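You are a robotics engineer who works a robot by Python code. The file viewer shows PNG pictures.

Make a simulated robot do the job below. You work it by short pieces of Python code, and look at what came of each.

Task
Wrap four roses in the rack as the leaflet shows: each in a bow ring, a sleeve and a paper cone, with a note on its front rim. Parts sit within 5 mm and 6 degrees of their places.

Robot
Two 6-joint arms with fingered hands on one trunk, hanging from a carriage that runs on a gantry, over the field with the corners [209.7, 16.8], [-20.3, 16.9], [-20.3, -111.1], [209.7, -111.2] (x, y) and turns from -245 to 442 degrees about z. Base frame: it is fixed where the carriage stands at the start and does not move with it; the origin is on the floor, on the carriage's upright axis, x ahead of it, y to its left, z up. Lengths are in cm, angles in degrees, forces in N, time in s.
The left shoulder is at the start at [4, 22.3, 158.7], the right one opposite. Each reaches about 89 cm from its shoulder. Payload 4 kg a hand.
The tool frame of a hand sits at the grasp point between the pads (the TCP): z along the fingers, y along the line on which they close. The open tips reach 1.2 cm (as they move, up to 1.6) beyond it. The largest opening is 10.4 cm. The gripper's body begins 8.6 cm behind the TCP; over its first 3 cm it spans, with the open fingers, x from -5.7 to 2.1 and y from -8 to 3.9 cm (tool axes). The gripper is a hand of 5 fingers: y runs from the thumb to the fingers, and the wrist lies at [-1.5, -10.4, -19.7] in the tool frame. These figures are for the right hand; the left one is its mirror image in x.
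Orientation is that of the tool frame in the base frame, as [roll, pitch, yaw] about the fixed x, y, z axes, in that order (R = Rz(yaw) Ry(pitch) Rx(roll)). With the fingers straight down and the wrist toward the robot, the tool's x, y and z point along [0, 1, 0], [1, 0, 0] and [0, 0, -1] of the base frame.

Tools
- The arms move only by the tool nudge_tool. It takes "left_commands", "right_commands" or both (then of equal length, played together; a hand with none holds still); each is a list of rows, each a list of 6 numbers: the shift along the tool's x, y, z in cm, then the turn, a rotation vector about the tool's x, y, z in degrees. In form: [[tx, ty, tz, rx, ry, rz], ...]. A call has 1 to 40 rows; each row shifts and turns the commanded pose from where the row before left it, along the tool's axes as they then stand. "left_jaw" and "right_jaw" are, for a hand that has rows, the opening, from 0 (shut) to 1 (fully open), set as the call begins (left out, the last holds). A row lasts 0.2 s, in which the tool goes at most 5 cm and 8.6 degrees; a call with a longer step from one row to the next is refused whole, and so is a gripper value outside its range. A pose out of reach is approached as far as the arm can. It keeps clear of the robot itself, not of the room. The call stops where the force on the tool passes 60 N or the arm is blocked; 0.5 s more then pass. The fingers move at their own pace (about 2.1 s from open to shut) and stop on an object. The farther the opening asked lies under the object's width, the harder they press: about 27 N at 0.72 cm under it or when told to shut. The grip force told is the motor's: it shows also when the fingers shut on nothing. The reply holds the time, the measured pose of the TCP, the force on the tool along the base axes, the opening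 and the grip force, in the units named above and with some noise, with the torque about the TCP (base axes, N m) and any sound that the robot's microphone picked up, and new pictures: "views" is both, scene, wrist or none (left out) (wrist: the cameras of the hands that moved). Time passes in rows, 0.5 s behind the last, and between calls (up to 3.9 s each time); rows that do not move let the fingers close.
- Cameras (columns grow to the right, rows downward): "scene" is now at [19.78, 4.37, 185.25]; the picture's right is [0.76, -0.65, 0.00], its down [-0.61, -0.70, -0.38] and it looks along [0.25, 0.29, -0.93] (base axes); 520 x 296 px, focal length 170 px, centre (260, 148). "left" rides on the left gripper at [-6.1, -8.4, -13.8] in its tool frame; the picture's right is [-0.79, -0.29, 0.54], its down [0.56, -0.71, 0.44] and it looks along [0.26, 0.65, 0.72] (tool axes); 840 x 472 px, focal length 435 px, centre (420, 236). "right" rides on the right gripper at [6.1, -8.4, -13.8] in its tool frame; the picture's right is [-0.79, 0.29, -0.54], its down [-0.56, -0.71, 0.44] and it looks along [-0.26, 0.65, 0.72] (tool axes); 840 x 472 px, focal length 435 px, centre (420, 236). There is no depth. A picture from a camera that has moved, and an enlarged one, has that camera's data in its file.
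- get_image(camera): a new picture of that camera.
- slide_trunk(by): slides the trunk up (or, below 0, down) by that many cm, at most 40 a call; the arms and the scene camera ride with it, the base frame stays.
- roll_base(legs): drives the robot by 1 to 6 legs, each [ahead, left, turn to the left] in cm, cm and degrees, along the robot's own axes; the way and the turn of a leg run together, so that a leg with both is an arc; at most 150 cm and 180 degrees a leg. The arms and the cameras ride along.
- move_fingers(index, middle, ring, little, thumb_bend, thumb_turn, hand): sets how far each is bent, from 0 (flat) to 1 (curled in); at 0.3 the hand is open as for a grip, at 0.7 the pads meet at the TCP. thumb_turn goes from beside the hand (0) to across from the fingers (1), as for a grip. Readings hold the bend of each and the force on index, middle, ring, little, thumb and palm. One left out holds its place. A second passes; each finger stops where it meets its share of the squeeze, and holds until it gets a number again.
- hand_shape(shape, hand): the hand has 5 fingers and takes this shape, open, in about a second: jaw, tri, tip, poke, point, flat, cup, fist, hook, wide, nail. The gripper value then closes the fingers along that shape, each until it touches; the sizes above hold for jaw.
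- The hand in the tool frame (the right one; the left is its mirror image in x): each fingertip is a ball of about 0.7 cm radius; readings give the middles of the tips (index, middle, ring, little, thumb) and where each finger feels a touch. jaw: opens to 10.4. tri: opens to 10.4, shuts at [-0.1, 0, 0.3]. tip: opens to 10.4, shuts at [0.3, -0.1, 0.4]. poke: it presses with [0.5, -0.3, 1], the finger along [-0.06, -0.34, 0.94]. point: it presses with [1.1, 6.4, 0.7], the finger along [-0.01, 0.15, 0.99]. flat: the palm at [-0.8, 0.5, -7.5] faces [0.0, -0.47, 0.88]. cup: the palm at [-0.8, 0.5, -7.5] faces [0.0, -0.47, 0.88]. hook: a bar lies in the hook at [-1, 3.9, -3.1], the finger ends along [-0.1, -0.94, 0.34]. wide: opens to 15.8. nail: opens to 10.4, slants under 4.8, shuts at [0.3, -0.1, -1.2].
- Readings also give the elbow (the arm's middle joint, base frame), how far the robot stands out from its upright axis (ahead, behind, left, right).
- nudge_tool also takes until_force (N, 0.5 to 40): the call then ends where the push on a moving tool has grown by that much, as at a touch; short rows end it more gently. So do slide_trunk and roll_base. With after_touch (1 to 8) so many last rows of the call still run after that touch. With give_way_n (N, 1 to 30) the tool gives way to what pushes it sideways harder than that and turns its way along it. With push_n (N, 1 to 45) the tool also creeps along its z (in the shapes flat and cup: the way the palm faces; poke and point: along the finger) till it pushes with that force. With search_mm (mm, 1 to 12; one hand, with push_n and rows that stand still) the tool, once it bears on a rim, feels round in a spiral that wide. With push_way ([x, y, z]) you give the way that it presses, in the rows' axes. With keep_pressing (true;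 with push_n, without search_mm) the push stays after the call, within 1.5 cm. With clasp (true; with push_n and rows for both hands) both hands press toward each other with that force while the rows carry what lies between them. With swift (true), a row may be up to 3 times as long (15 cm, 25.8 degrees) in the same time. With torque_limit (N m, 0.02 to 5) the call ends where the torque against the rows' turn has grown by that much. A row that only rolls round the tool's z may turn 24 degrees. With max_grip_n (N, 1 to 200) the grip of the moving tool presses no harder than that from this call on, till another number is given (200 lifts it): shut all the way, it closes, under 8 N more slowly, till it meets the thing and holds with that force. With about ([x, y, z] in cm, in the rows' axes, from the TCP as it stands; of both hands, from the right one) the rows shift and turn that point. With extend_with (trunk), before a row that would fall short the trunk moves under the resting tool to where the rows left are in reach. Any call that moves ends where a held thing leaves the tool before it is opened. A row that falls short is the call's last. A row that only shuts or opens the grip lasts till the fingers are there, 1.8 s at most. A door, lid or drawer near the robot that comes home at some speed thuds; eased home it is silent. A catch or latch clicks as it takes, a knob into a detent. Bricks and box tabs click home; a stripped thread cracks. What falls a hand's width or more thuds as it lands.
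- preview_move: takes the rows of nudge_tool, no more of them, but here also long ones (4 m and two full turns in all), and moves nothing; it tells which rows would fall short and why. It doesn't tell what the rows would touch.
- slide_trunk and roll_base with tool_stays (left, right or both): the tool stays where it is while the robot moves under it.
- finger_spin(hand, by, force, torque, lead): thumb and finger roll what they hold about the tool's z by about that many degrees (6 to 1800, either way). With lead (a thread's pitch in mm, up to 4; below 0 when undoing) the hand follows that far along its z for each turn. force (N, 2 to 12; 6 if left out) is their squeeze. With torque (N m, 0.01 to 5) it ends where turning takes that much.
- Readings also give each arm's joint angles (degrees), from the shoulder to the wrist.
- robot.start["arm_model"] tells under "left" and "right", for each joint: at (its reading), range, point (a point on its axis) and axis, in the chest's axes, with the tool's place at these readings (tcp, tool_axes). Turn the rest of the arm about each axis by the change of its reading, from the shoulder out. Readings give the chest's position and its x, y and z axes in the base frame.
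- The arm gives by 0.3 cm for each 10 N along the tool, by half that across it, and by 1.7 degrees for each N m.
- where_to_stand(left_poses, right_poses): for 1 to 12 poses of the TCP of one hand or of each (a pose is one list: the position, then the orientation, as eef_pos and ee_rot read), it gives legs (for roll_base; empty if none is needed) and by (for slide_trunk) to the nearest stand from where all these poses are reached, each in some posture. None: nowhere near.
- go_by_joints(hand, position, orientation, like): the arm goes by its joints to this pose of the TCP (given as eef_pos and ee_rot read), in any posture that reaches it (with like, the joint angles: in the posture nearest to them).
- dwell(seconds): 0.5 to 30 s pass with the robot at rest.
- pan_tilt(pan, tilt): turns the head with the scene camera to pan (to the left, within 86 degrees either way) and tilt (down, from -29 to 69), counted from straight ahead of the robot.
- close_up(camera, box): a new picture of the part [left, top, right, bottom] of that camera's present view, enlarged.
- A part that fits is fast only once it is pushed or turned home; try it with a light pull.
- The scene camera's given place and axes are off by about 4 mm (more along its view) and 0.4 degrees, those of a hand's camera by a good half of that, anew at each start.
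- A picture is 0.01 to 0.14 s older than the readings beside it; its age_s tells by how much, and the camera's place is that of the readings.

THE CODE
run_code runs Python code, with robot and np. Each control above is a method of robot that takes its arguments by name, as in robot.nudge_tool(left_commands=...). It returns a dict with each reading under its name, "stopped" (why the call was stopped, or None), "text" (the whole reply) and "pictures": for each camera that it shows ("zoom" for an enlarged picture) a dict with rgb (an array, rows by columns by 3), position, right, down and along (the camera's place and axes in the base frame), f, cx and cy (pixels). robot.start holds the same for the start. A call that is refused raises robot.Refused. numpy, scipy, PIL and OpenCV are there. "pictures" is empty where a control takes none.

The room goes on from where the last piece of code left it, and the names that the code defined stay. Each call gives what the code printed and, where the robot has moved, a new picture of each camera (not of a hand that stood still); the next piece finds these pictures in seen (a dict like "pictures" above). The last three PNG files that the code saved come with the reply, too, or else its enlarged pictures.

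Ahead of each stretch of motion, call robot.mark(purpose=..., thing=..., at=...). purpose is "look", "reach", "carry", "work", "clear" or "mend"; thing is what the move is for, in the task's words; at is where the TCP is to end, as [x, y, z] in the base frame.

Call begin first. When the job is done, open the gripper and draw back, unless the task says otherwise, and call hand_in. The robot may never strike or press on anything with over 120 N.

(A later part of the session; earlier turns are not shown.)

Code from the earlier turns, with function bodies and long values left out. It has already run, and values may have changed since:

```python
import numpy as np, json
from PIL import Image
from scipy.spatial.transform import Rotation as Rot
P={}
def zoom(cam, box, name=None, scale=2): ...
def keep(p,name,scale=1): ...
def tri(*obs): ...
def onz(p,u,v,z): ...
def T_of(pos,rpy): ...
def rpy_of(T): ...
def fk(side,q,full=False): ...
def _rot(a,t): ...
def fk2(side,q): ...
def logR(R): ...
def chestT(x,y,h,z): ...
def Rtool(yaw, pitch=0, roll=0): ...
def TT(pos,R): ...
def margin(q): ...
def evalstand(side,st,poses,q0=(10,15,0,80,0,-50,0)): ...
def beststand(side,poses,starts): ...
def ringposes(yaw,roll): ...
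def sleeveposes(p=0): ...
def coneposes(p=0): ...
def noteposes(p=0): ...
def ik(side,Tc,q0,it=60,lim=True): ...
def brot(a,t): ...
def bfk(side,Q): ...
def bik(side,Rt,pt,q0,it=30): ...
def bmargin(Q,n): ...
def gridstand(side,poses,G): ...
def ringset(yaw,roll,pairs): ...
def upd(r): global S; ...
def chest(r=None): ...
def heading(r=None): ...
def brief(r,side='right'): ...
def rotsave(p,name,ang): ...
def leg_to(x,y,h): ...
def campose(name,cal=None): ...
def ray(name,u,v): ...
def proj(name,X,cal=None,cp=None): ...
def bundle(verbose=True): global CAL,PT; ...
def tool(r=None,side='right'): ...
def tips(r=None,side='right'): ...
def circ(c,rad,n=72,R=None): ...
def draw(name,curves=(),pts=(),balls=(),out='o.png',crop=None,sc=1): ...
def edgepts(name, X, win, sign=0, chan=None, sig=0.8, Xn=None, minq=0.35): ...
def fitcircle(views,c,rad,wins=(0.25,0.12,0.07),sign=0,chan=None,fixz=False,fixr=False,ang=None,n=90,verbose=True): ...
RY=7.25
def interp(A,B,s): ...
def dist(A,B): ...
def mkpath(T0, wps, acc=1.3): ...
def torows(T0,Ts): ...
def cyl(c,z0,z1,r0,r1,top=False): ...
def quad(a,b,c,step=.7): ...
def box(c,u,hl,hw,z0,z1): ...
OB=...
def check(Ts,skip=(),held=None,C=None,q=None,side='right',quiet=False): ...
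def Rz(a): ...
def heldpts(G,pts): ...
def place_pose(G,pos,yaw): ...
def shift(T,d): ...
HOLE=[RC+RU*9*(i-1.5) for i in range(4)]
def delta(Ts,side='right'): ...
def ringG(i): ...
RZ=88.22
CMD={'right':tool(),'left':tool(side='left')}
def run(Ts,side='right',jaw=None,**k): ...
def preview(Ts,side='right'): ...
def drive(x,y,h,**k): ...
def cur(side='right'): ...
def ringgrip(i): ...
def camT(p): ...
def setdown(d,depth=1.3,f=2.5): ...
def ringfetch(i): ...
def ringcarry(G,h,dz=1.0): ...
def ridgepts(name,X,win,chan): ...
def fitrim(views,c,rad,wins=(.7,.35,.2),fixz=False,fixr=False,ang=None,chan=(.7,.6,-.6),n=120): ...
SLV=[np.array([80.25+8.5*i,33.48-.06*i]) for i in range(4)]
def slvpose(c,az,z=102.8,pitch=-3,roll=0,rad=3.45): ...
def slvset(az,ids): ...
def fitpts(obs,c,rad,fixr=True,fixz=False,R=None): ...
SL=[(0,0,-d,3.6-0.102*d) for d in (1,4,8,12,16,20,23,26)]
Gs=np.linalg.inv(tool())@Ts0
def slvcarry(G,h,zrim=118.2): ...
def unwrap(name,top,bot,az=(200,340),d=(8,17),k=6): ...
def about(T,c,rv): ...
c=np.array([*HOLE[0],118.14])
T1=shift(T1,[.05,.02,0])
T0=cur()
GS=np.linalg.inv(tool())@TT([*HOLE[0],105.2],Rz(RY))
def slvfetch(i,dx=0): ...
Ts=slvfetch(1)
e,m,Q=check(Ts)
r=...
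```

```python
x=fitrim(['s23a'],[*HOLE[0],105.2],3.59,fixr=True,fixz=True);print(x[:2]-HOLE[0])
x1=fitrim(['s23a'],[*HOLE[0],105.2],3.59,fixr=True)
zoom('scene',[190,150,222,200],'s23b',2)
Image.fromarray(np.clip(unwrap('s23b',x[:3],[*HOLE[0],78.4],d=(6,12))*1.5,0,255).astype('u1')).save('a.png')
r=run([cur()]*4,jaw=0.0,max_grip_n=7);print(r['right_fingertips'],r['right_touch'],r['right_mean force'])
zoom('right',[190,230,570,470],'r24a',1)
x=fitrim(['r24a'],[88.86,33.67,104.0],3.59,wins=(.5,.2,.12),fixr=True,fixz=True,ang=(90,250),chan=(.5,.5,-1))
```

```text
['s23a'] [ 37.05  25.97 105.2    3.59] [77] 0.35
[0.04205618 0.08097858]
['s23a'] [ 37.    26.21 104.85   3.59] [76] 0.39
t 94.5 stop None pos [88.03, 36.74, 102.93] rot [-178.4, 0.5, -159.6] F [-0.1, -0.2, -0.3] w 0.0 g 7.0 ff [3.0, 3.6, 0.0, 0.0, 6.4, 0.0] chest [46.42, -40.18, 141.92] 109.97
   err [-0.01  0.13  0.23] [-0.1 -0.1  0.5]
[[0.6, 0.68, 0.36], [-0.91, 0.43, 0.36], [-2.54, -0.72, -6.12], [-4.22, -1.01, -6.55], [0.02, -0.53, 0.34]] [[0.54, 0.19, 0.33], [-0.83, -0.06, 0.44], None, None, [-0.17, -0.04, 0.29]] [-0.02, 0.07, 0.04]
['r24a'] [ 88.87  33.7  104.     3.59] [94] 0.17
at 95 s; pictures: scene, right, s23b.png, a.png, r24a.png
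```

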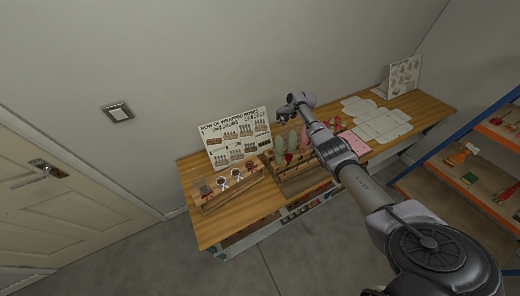

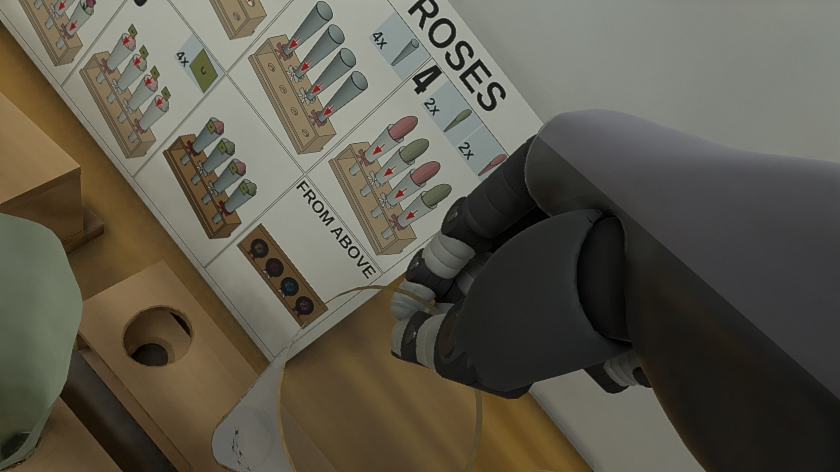

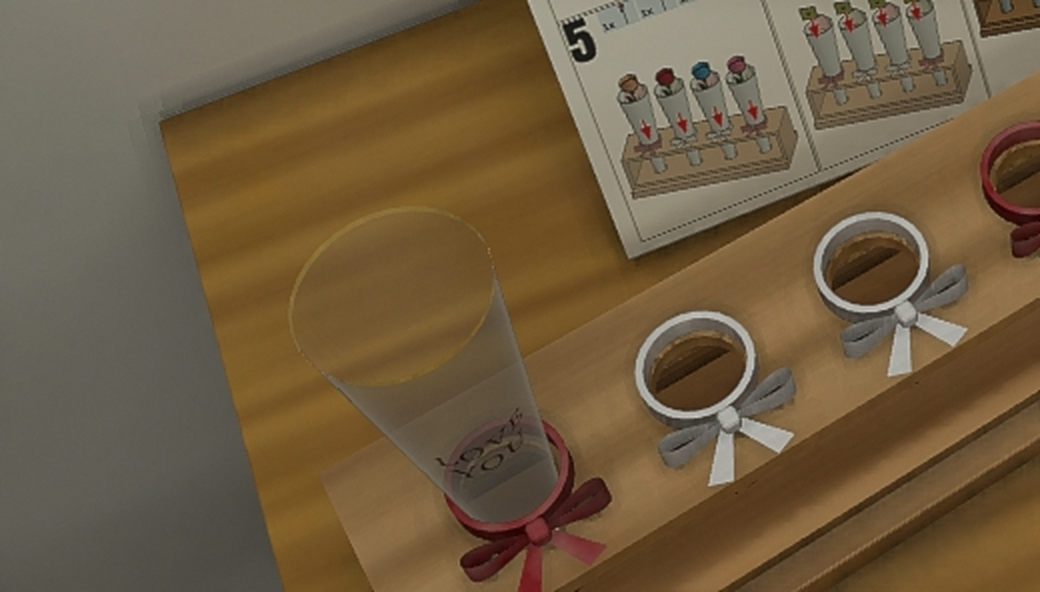

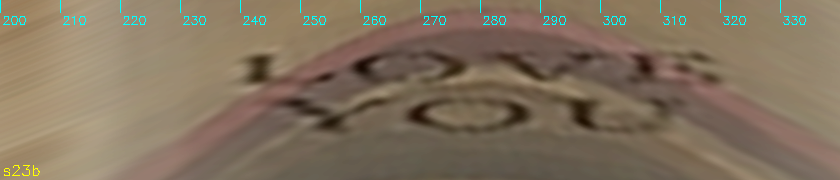

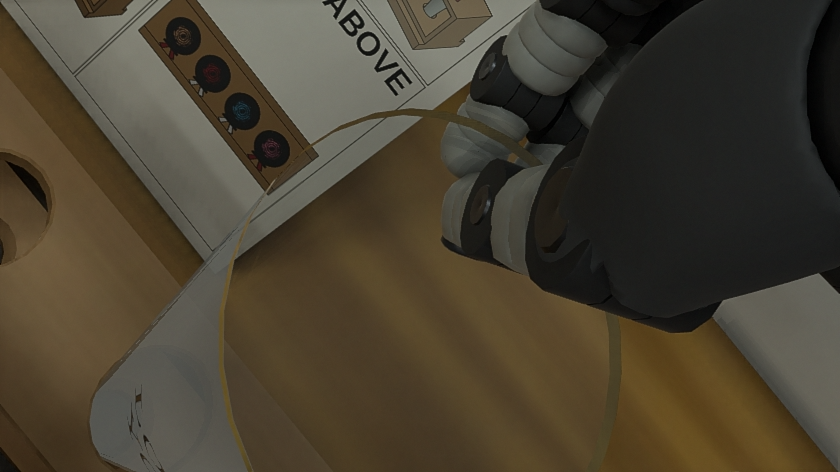

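```python
def slvgo(i):
    global Gs
    Gs=np.linalg.inv(cur())@TT([*SLV[i],104],Rz(-.5))
    Ts=slvcarry(Gs,i);e,m,Q=check(Ts,skip=['slv%d'%i,'slvstand'],held=heldpts(Gs,SL))
    assert e<.05 and m>3
    robot.mark(purpose='carry',thing='sleeve',at=shift(Ts[-1],[0,0,-13])[:3,3].tolist())
    r=run(Ts);print(r['right_fingertips']);del OB['slv%d'%i]
    n='r_sl%d'%i
    zoom('right',[190,230,570,470],n+'a',1);zoom('right',[165,372,305,472],n+'b',1)
    x=fitrim([n+'a'],[*HOLE[i],118.2],3.59,wins=(.5,.2,.12),fixr=True,fixz=True,ang=(90,260),chan=(.5,.5,-1))
    draw(n+'b',curves=[circ([*HOLE[i],RZ+1.2],2.6),circ([*HOLE[i],91.4],.9),circ([*HOLE[i],80],1.2)],out='a.png');print(HOLE[i])
slvgo(1)
```

```text
rows 21 ikerr 0.01 margin 18 maxstep 7.0 qend [46.0, -5.0, 0.0, 83.0, -1.0, -94.0, -6.0] near [((1.3, 0, 0), ('held', 'cone1')), ((1.4, 0, 0), ('held', 'slv2')), ((1.4, 8, 3), ('held', 'cone0')), ((1.9, 18, 7), ('held', 'ring1'))]
t 99.1 stop None pos [44.69, 29.77, 116.94] rot [-178.4, 0.7, -151.9] F [1.1, 0.4, 0.0] w 0.0 g 7.7 ff [2.9, 3.7, 0.0, 0.0, 6.5, 0.0] chest [46.41, -40.18, 141.92] 109.97
   err [-0.11 -0.32  0.04] [ 0.1 -0.3  0.5]
[[0.6, 0.68, 0.36], [-0.93, 0.3, 0.4], [-2.71, -0.44, -6.42], [-4.31, -0.81, -7.0], [0.02, -0.53, 0.34]]
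['r_sl1a'] [ 45.74  26.88 118.2    3.59] [95] 0.24
[45.93597773 27.02210464]
at 99 s; pictures: scene, right, r_sl1a.png, r_sl1b.png, a.png
```

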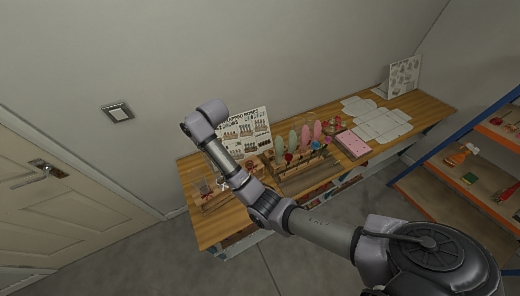

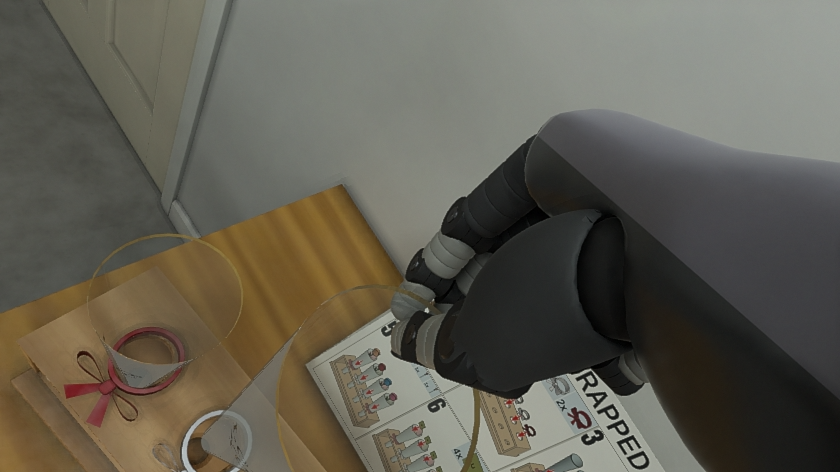

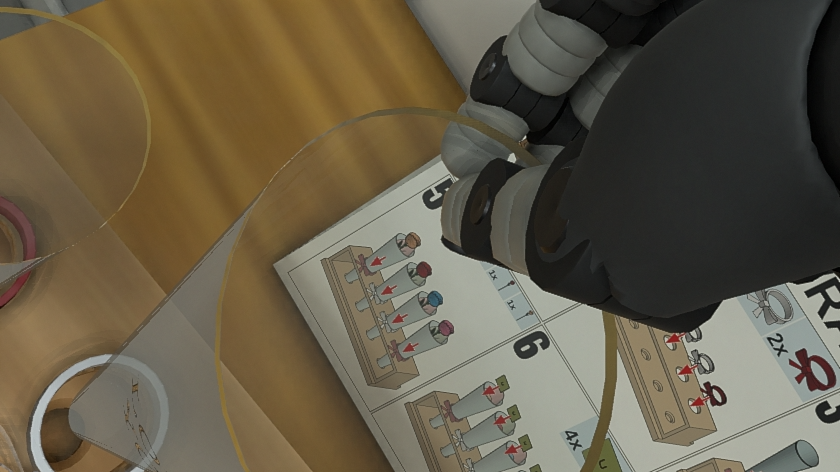

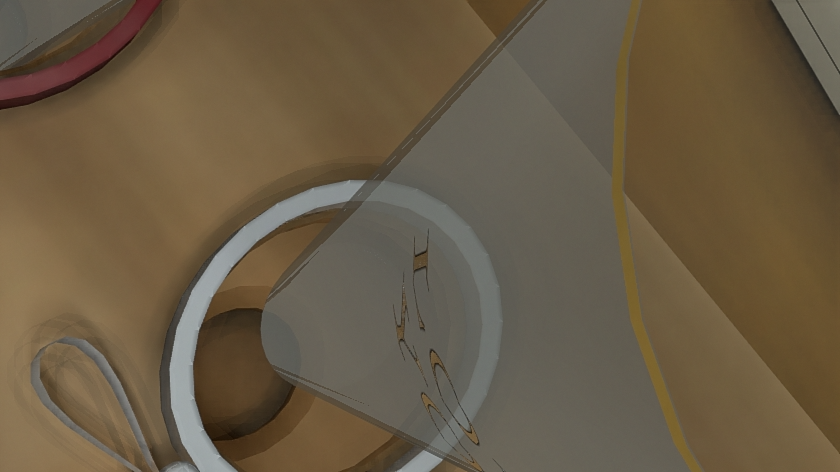

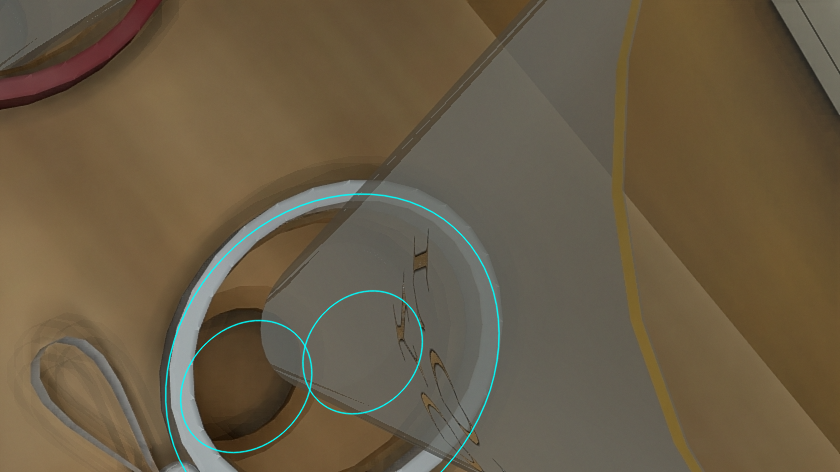

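```python
def slvcorr(i,bot,ideal,rim):
    n='r_sl%d'%i
    db=(onz(n+'b',*ideal,91.4)-onz(n+'b',*bot,91.4))[:2];dt=HOLE[i]+[.05,.22]-np.array(rim)
    dd=db-dt;rv=np.degrees([dd[1]/26.8,-dd[0]/26.8,0]);print('bottom',db,'top',np.round(dt,2),'tilt',np.round(rv,2))
    Image.fromarray(np.clip(unwrap(n+'b',[*rim,118.2],onz(n+'b',*bot,91.4),d=(6,12))*1.5,0,255).astype('u1')).save('a.png')
    return dt,rv
dt,rv=slvcorr(1,(321,323),(362,339),(45.74,26.88))
```

```text
bottom [0.6  0.37] top [0.25 0.36] tilt [ 0.02 -0.76  0.  ]
at 99 s; pictures: a.png
```

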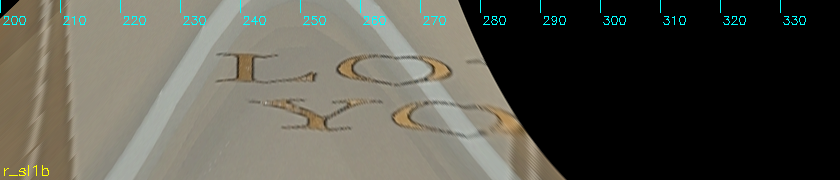

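```python
def slvinsert(i,dt,rv,dyaw):
    T0=cur();c=np.array([*HOLE[i],118.2]);T1=about(about(shift(T0,[*dt,0]),c,rv),c,[0,0,dyaw])
    Ts=mkpath(T0,[(shift(T1,[0,0,-2.2]),1.2,1.2),(shift(T1,[0,0,-9.5]),1.9,0)],acc=.8);e,m,Q=check(Ts);assert e<.05
    r=run(Ts)
    T0=cur();r=run(mkpath(T0,[(shift(T0,[0,0,-4.2]),.5,0)]),until_force=2.0);print(r['right_fingertips'])
    zoom('right',[165,352,335,472],'r_sl%dc'%i,1)
slvinsert(1,dt,rv,4.0)
```

```text
rows 7 ikerr 0.01 margin 19 maxstep 3.0 qend [39.0, -4.0, 0.0, 77.0, 2.0, -81.0, -10.0] near []
t 100.9 stop None pos [44.95, 30.21, 107.41] rot [-178.1, 1.4, -148.5] F [0.5, -1.1, -0.3] w 0.0 g 7.1 ff [3.0, 3.8, 0.0, 0.0, 6.5, 0.0] chest [46.42, -40.18, 141.92] 109.97
   err [ 0.13 -0.17  0.02] [ 0.1 -0.3 -0.1]
t 103.3 stop stopped in row 9 (right hand): the force on the tool changed by as much as was asked; the commanded pose now lies on the row's line, as far along as the tool got pos [44.91, 30.29, 103.88] rot [-178.2, 1.4, -148.5] F [-0.8, -0.2, 1.4] w 0.0 g 6.9 ff [3.2, 4.1, 0.1, 0.1, 7.0, 0.1] chest [46.42, -40.17, 141.92] 109.97
[[0.6, 0.68, 0.36], [-0.93, 0.3, 0.4], [-2.71, -0.44, -6.42], [-4.31, -0.81, -7.0], [0.02, -0.53, 0.34]]
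at 103 s; pictures: scene, right, r_sl1c.png
```

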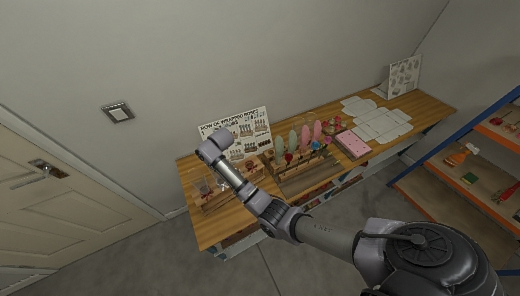

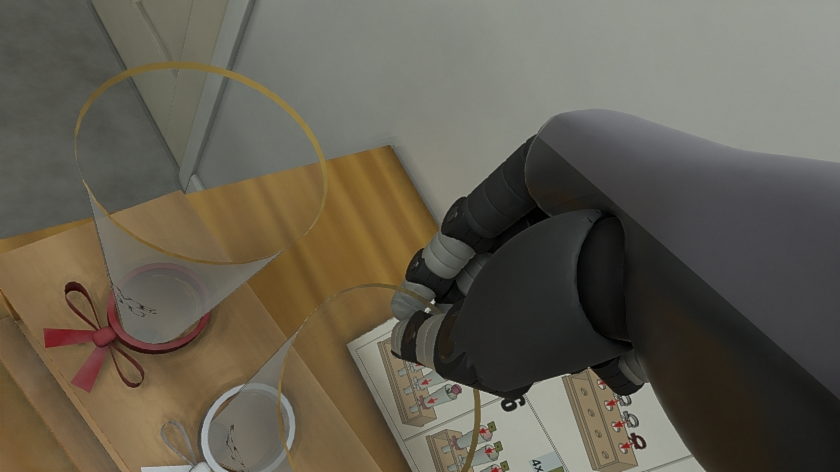

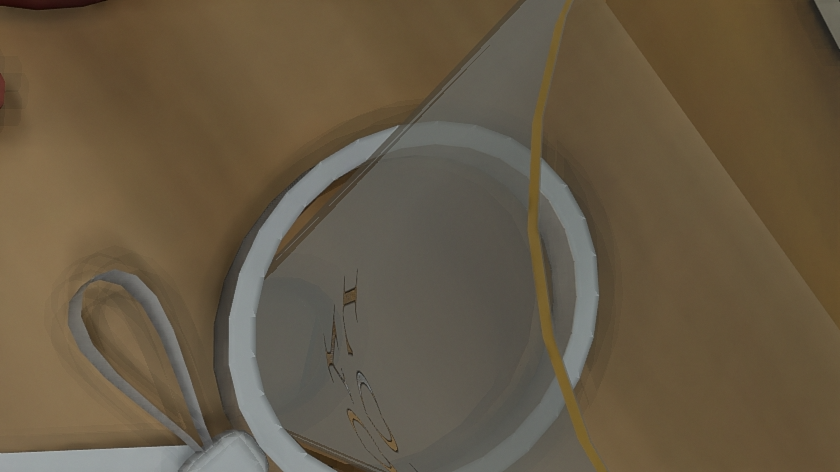

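```python
OB['rs1']=cyl(HOLE[1],88,105.3,1.9,3.6)
T0=cur();Tg=place_pose(GS,[*SLV[2],104.0],-.5);Tv=shift(Tg,[-17,0,5.5])
Ts=[T0]*2+mkpath(T0,[(shift(T0,[0,0,5]),1.6,2.2),(Tv,4.3,0)]);e,m,Q=check(Ts)
check([shift(Tv,[17,0,0]),Tg],C=shift(chest(),[17,0,0]),q=Q[-1])
assert e<.05 and m>3
robot.mark(purpose='reach',thing='sleeve',at=Tg[:3,3].tolist())
r=run(Ts,jaw=0.22);r=drive(63.4,-40.2,110)
CMD['right']=tool()
r=run(mkpath(cur(),[(shift(Tg,[0,0,3]),1.4,1.5),(Tg,1.2,0)]))
zoom('right',[190,230,570,470],'r25a',1)
x=fitrim(['r25a'],[*SLV[2],104.0],3.59,wins=(.5,.2,.12),fixr=True,fixz=True,ang=(70,250),chan=(.5,.5,-1));print(SLV[2])
zoom('scene',[135,140,235,225],'s25a',2)
```

```text
rows 15 ikerr 0.0 margin 19 maxstep 6.0 qend [39.0, 37.0, 0.0, 65.0, 39.0, -73.0, -16.0] near []
rows 2 ikerr 0.0 margin 36 maxstep 7.0 qend [37.0, 35.0, 0.0, 58.0, 38.0, -66.0, -19.0] near []
t 107.8 stop None pos [79.33, 36.75, 108.22] rot [-178.3, 0.5, -159.7] F [-0.2, 0.1, -0.5] w 2.24 g 0.0 ff [0.0, 0.0, 0.1, 0.0, 0.1, 0.0] chest [46.41, -40.18, 141.92] 109.97
   err [-0.21  0.2   0.02] [-0.2 -0.2  0.4]
t 109.6 stop None pos [96.32, 36.79, 108.27] rot [-178.4, 0.4, -159.7] F [-0.8, 0.9, -0.9] w 2.24 g 0.0 ff [0.0, 0.0, 0.0, 0.0, 0.1, 0.0] chest [63.39, -40.18, 142.0] 109.96
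   err [-0.22  0.25 -0.03]
t 111.1 stop None pos [96.74, 36.57, 102.68] rot [-178.2, 0.4, -160.3] F [-0.7, -0.1, -0.5] w 2.24 g 0.0 ff [0.0, 0.0, 0.0, 0.0, 0.0, 0.0] chest [63.44, -40.19, 142.0] 109.96
   err [ 0.2   0.02 -0.02] [-0.3 -0.1 -0.2]
['r25a'] [ 97.23  33.56 104.     3.59] [94] 0.5
[97.25 33.36]
at 111 s; pictures: scene, right, left, r25a.png, s25a.png
```

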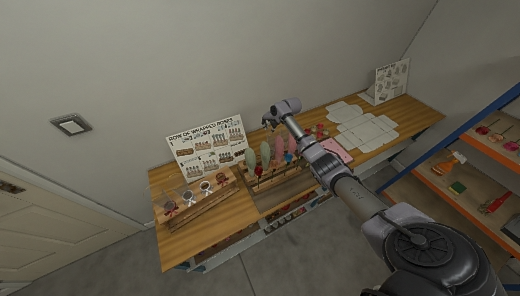

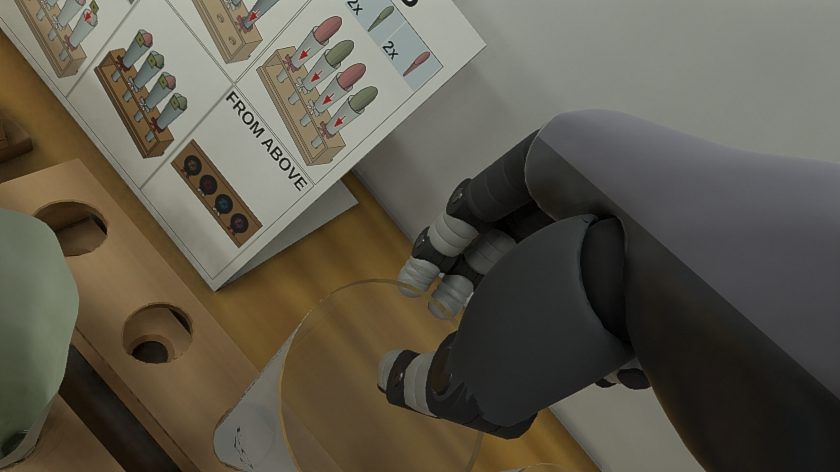

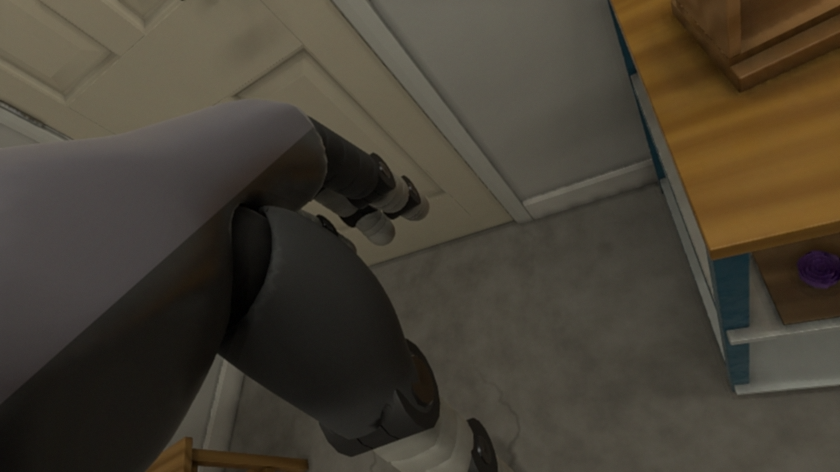

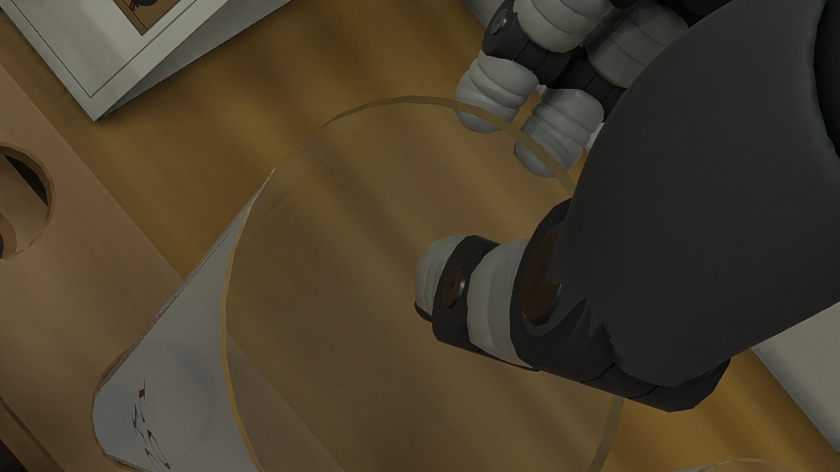

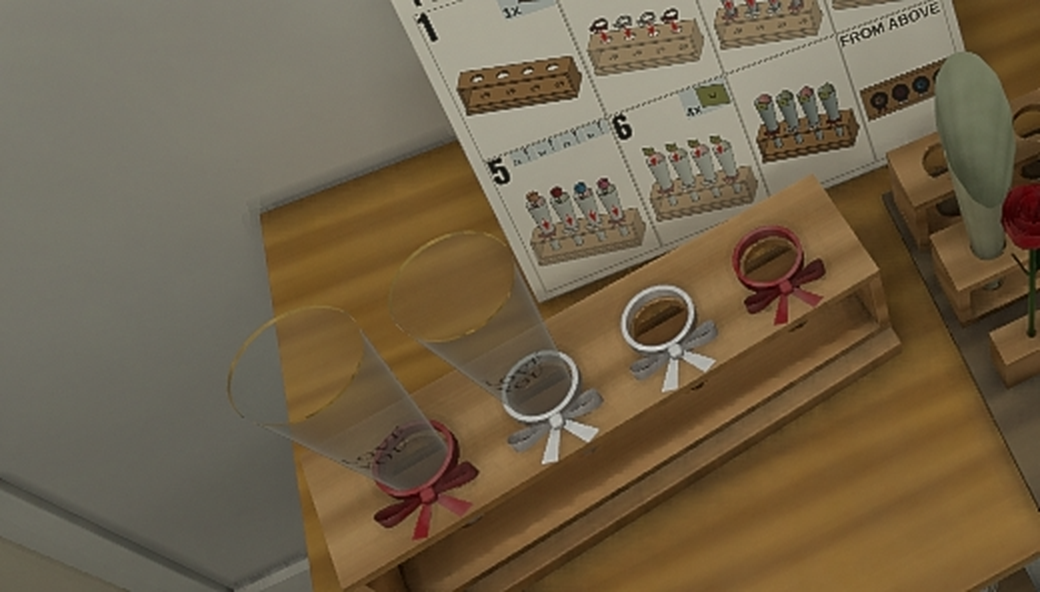

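```python
x=fitrim(['s25a'],[*HOLE[1],105.2],3.59,fixr=True,fixz=True);print(x[:2]-HOLE[1])
x=fitrim(['s25a','s23a'],[*HOLE[0],105.2],3.59,fixr=True);print(x[:2]-HOLE[0])
r=run([shift(cur(),[-.15,.1,.1])]*4,jaw=0.0,max_grip_n=7);print(r['right_fingertips'])
assert r['right_finger forces'][4]>4
slvgo(2)
```

```text
['s25a'] [ 45.96  27.   105.2    3.59] [60] 0.35
[ 0.01998612 -0.02417636]
['s25a', 's23a'] [ 37.05  26.01 105.17   3.59] [70, 78] 0.61
[0.03709307 0.12203862]
t 112.3 stop None pos [96.49, 36.62, 102.69] rot [-178.3, 0.4, -160.3] F [-0.4, -0.4, 0.7] w 0.0 g 7.4 ff [2.0, 0.5, 0.1, 0.1, 2.3, 0.0] chest [63.44, -40.18, 142.01] 109.96
   err [ 0.1  -0.03 -0.11] [-0.2 -0.1 -0.2]
[[0.63, 0.49, 0.5], [-1.02, 0.42, 0.48], [-2.61, -0.68, -5.56], [-4.19, -0.86, -6.17], [-0.03, -0.76, 0.39]]
Traceback (most recent call last):
  File "code65", line 5, in <module>
    assert r['right_finger forces'][4]>4
           ^^^^^^^^^^^^^^^^^^^^^^^^^^^^^
AssertionError
at 112 s; pictures: scene, right
```

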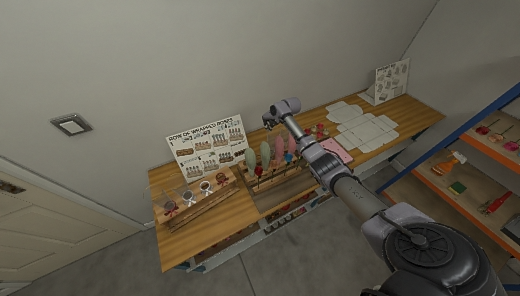

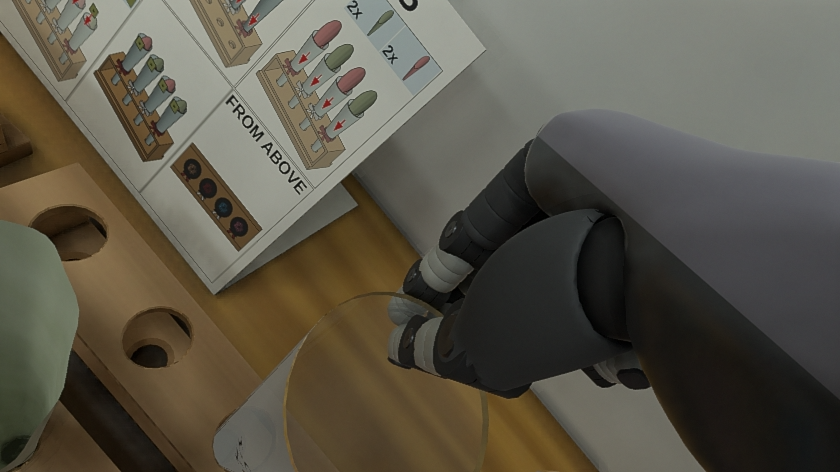

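```python
r=run([cur()]*2);print(r['right_fingertips'],r['right_touch'])
zoom('right',[190,230,570,470],'r26a',1)
x=fitrim(['r26a'],[97.4,33.3,104.0],3.59,wins=(.6,.3,.12),fixr=True,fixz=True,ang=(90,260),chan=(.5,.5,-1))
```

```text
t 113.2 stop None pos [96.49, 36.61, 102.68] rot [-178.2, 0.4, -160.3] F [0.0, 0.2, 0.2] w 0.0 g 7.0 ff [2.9, 3.2, 0.0, 0.0, 5.9, 0.1] chest [63.44, -40.19, 142.0] 109.96
   err [ 0.1  -0.04 -0.12] [-0.3 -0.1 -0.2]
[[0.66, 0.6, 0.38], [-1.04, 0.31, 0.26], [-2.66, -0.55, -6.46], [-4.14, -0.9, -6.79], [0.04, -0.64, 0.19]] [[0.47, 0.09, 0.19], [-0.81, -0.17, 0.26], None, None, [-0.09, -0.08, 0.29]]
['r26a'] [ 97.41  33.66 104.     3.59] [102] 0.61
at 113 s; pictures: scene, r26a.png
```

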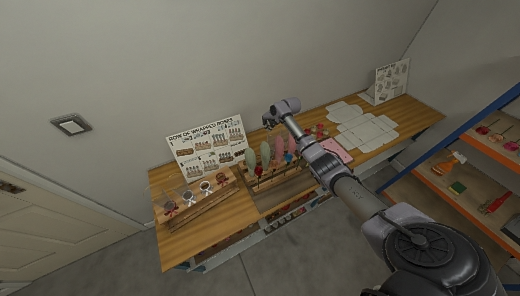

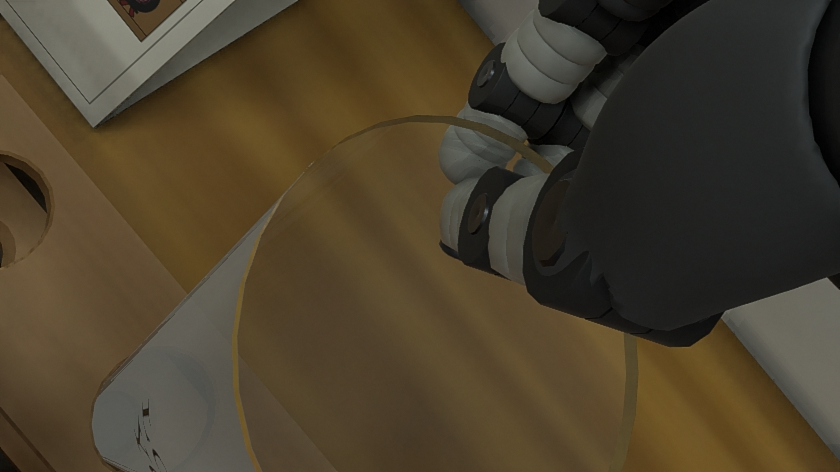

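```python
slvgo(2)
```

```text
rows 21 ikerr 0.01 margin 10 maxstep 5.0 qend [52.0, -13.0, 0.0, 68.0, -8.0, -85.0, -2.0] near [((0.7, 11, 4), ('held', 'cone0')), ((1.3, 0, 0), ('held', 'cone2')), ((1.4, 0, 0), ('held', 'slv3')), ((1.6, 8, 3), ('held', 'cone1')), ((1.9, 18, 7), ('held', 'ring2'))]
t 117.8 stop None pos [53.75, 31.4, 116.97] rot [-178.3, 0.3, -152.6] F [0.3, 0.2, -0.1] w 0.0 g 7.1 ff [3.0, 3.1, 0.0, 0.1, 5.7, 0.0] chest [63.44, -40.19, 142.0] 109.96
   err [ 0.19  0.1  -0.03] [-0.2 -0.  -0.2]
[[0.66, 0.6, 0.38], [-1.04, 0.31, 0.26], [-2.67, -0.37, -6.63], [-4.3, -0.66, -6.99], [0.04, -0.64, 0.19]]
['r_sl2a'] [ 55.13  28.5  118.2    3.59] [98] 0.43
[54.86402227 28.15789536]
at 118 s; pictures: scene, right, r_sl2a.png, r_sl2b.png, a.png
```

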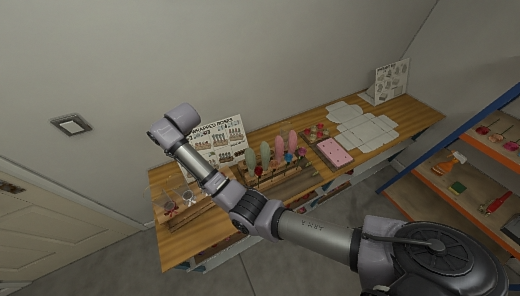

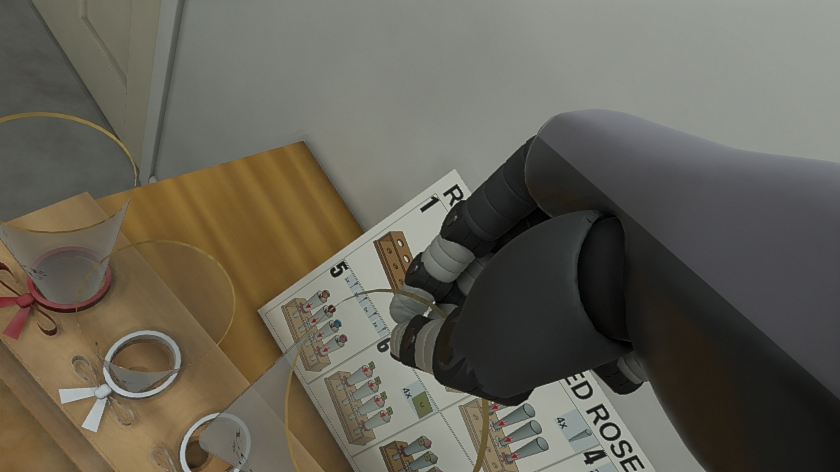

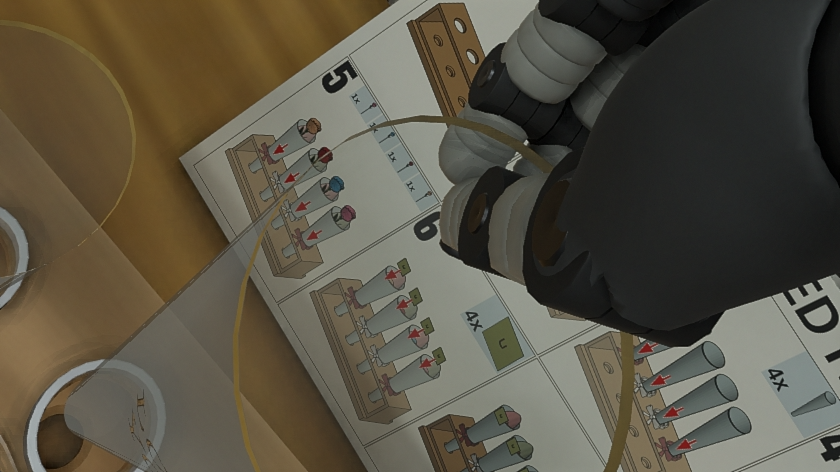

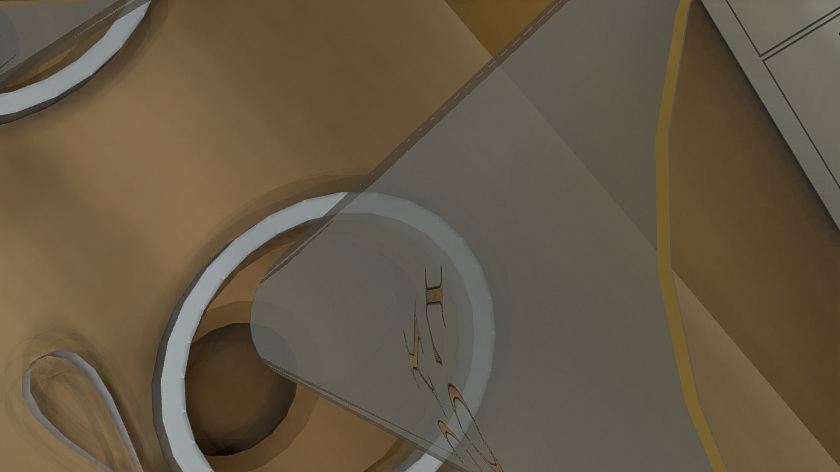

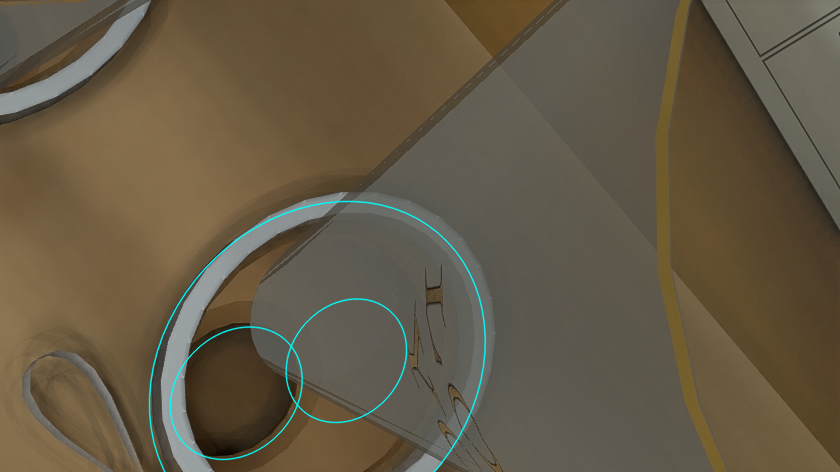

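```python
dt,rv=slvcorr(2,(311,314),(349,355),(55.13,28.5))
```

```text
bottom [0.9  0.14] top [-0.22 -0.12] tilt [ 0.56 -2.39  0.  ]
at 118 s; pictures: a.png
```

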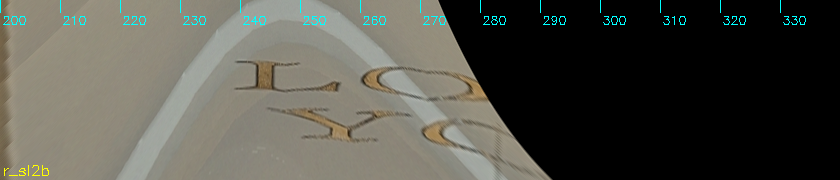

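```python
slvinsert(2,dt,rv,0.8)
```

```text
rows 7 ikerr 0.01 margin 9 maxstep 3.0 qend [46.0, -13.0, 0.0, 61.0, -11.0, -73.0, -3.0] near []
t 119.6 stop None pos [53.7, 31.19, 107.31] rot [-177.8, 2.7, -151.8] F [-0.7, -0.6, 0.0] w 0.0 g 7.4 ff [3.0, 2.6, 0.1, 0.1, 5.3, 0.0] chest [63.44, -40.19, 142.0] 109.96
   err [ 0.34  0.02 -0.16] [-0.1  0.  -0.2]
t 122.1 stop stopped in row 9 (right hand): the force on the tool changed by as much as was asked; the commanded pose now lies on the row's line, as far along as the tool got pos [53.47, 31.14, 103.67] rot [-177.8, 2.7, -151.8] F [-1.1, 0.0, 1.2] w 0.0 g 7.2 ff [3.3, 2.7, 0.0, 0.0, 5.8, 0.0] chest [63.44, -40.18, 142.0] 109.96
[[0.66, 0.6, 0.38], [-0.91, 0.34, 0.39], [-2.67, -0.37, -6.63], [-4.3, -0.66, -6.99], [0.04, -0.64, 0.19]]
at 122 s; pictures: scene, right, r_sl2c.png
```

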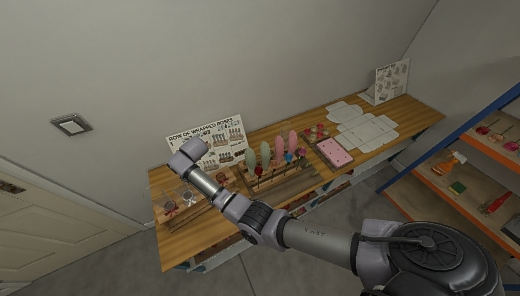

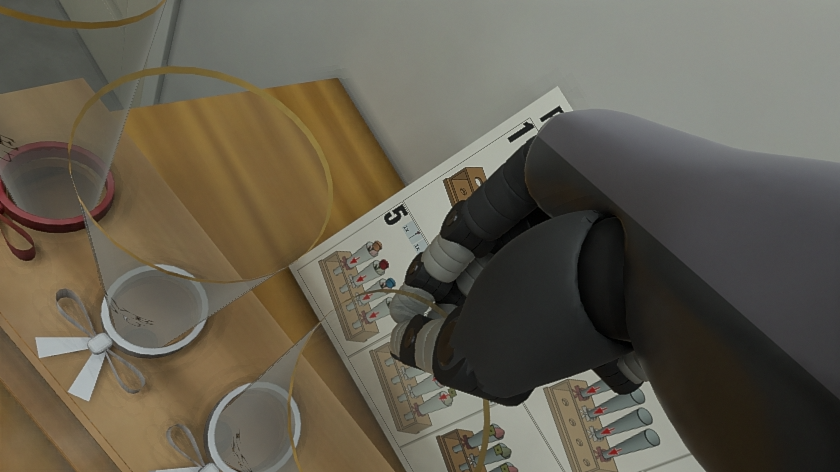

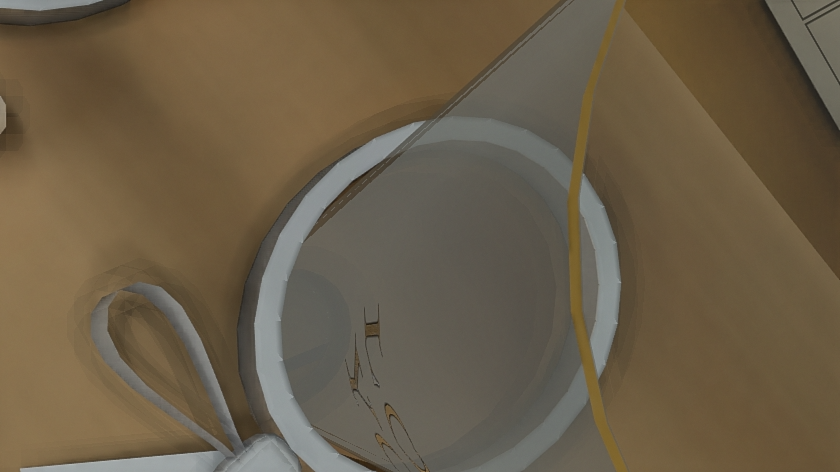

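```python
OB['rs2']=cyl(HOLE[2],88,105.3,1.9,3.6)
Ts=slvfetch(3);e,m,Q=check(Ts);assert e<.05 and m>3
robot.mark(purpose='reach',thing='sleeve',at=Ts[-1][:3,3].tolist())
r=run(Ts,jaw=0.22)
zoom('right',[190,230,570,470],'r27a',1)
x=fitrim(['r27a'],[*SLV[3],104.0],3.59,wins=(.5,.2,.12),fixr=True,fixz=True,ang=(90,260),chan=(.5,.5,-1));print(SLV[3])
ct=lambda T,x:np.round((np.linalg.inv(T)@np.r_[x[:3],1])[:3],2)
print(ct(tool(),x), ct(T_of([88.01,36.73,102.89],[-178.5,0.4,-159.6]),[88.86,33.67,104]))
zoom('scene',[135,140,235,225],'s27a',2)
x=fitrim(['s27a'],[*HOLE[2],105.2],3.59,fixr=True,fixz=True);print(x[:2]-HOLE[2])
P['r27']=robot.get_image(camera='right')['pictures']['right']
```

```text
rows 22 ikerr 0.01 margin 10 maxstep 7.0 qend [45.0, 41.0, 0.0, 40.0, 46.0, -62.0, -34.0] near []
t 127.9 stop None pos [104.96, 36.62, 102.65] rot [-178.5, 0.4, -159.9] F [-0.7, -0.1, 0.4] w 2.38 g 0.1 ff [0.1, 0.0, 0.1, 0.1, 0.1, 0.0] chest [63.43, -40.19, 142.0] 109.96
   err [-0.08  0.13 -0.05] [-0.   0.   0.3]
['r27a'] [105.72  33.62 104.     3.59] [100] 0.44
[105.75  33.3 ]
[ 0.31 -3.11 -1.27] [ 0.26 -3.19 -1.03]
['s27a'] [ 54.67  28.41 105.2    3.59] [83] 0.97
[-0.19619067  0.25662852]
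at 128 s; pictures: scene, right, r27a.png, s27a.png
```

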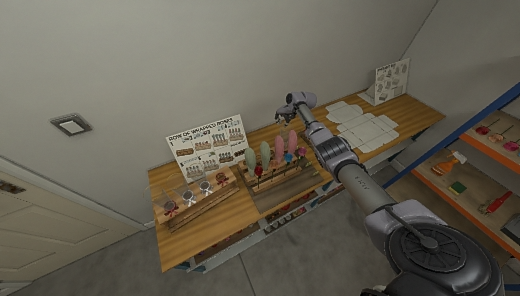

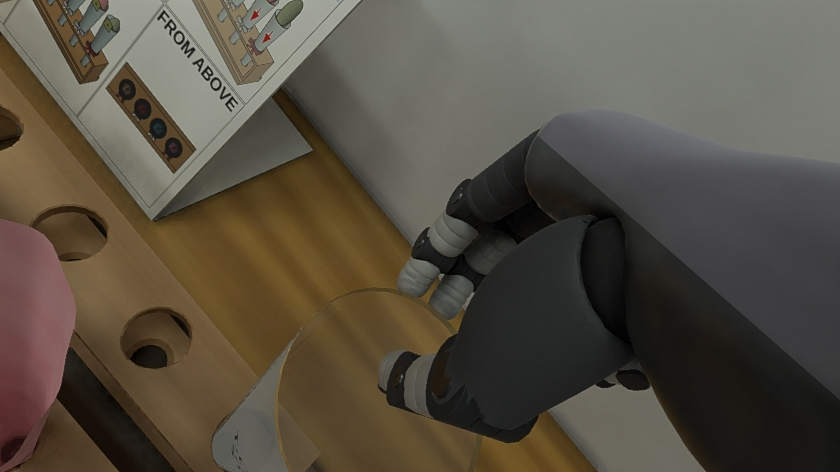

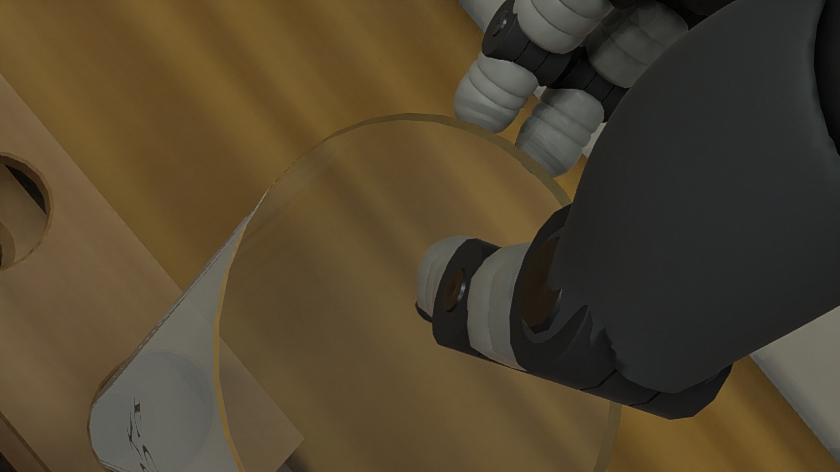

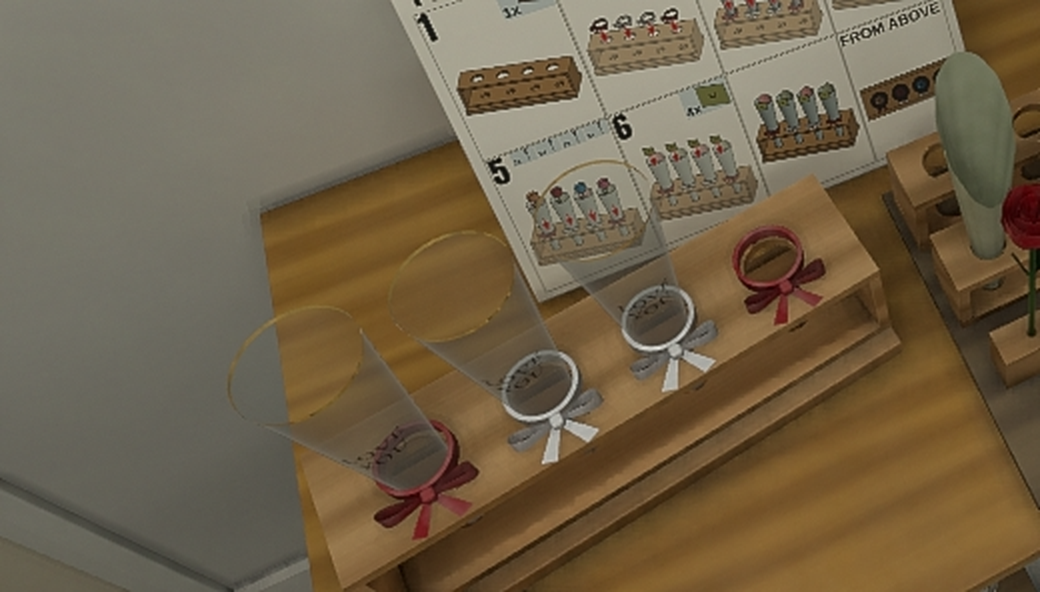

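```python
def slvcarry(G,h,zrim=118.2):
    T0=cur();Te=place_pose(G,[*HOLE[h],zrim],RY)
    w1=shift(T0,[.1,0,12]);w2=interp(T0,Te,.7);w2[1,3]=T0[1,3]+.2;w2[2,3]=Te[2,3]+.3;w15=interp(T0,Te,.2);w15[1:3,3]=w2[1:3,3]
    return mkpath(T0,[(shift(T0,[.05,0,3]),1.3,1),(w1,2.6,2.5),(w15,3.2,3),(w2,3.6,6),(Te,3.6,0)],acc=.8)
r=run([cur()]*4,jaw=0.0,max_grip_n=7);print(r['right_fingertips'])
assert r['right_finger forces'][4]>4
slvgo(3)
```

```text
t 130.1 stop None pos [104.99, 36.62, 102.68] rot [-178.5, 0.5, -159.9] F [-0.7, 0.1, 0.8] w 0.0 g 5.2 ff [2.8, 2.4, 0.0, 0.1, 5.1, 0.1] chest [63.44, -40.19, 142.0] 109.96
   err [-0.05  0.13 -0.02] [ 0.  -0.1  0.2]
[[0.57, 0.46, 0.4], [-0.97, 0.27, 0.41], [-2.53, -0.72, -6.19], [-4.25, -0.95, -6.68], [0.05, -0.77, 0.3]]
rows 21 ikerr 0.01 margin 20 maxstep 5.0 qend [49.0, -2.0, 0.0, 78.0, 2.0, -91.0, -6.0] near [((1.3, 0, 0), ('held', 'cone3')), ((1.9, 18, 7), ('held', 'ring3'))]
t 134.6 stop None pos [62.58, 32.45, 116.97] rot [-178.5, 0.5, -152.3] F [0.0, 0.0, -0.5] w 0.0 g 6.9 ff [3.5, 3.2, 0.1, 0.0, 6.5, 0.0] chest [63.43, -40.19, 142.0] 109.96
   err [-0.07  0.09  0.07] [ 0.  -0.1  0.1]
[[0.57, 0.46, 0.4], [-0.97, 0.27, 0.41], [-2.72, -0.37, -6.54], [-4.26, -0.72, -7.0], [0.05, -0.77, 0.3]]
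['r_sl3a'] [ 64.18  29.47 118.2    3.59] [93] 0.29
[63.79206682 29.29368608]
at 135 s; pictures: scene, right, r_sl3a.png, r_sl3b.png, a.png
```

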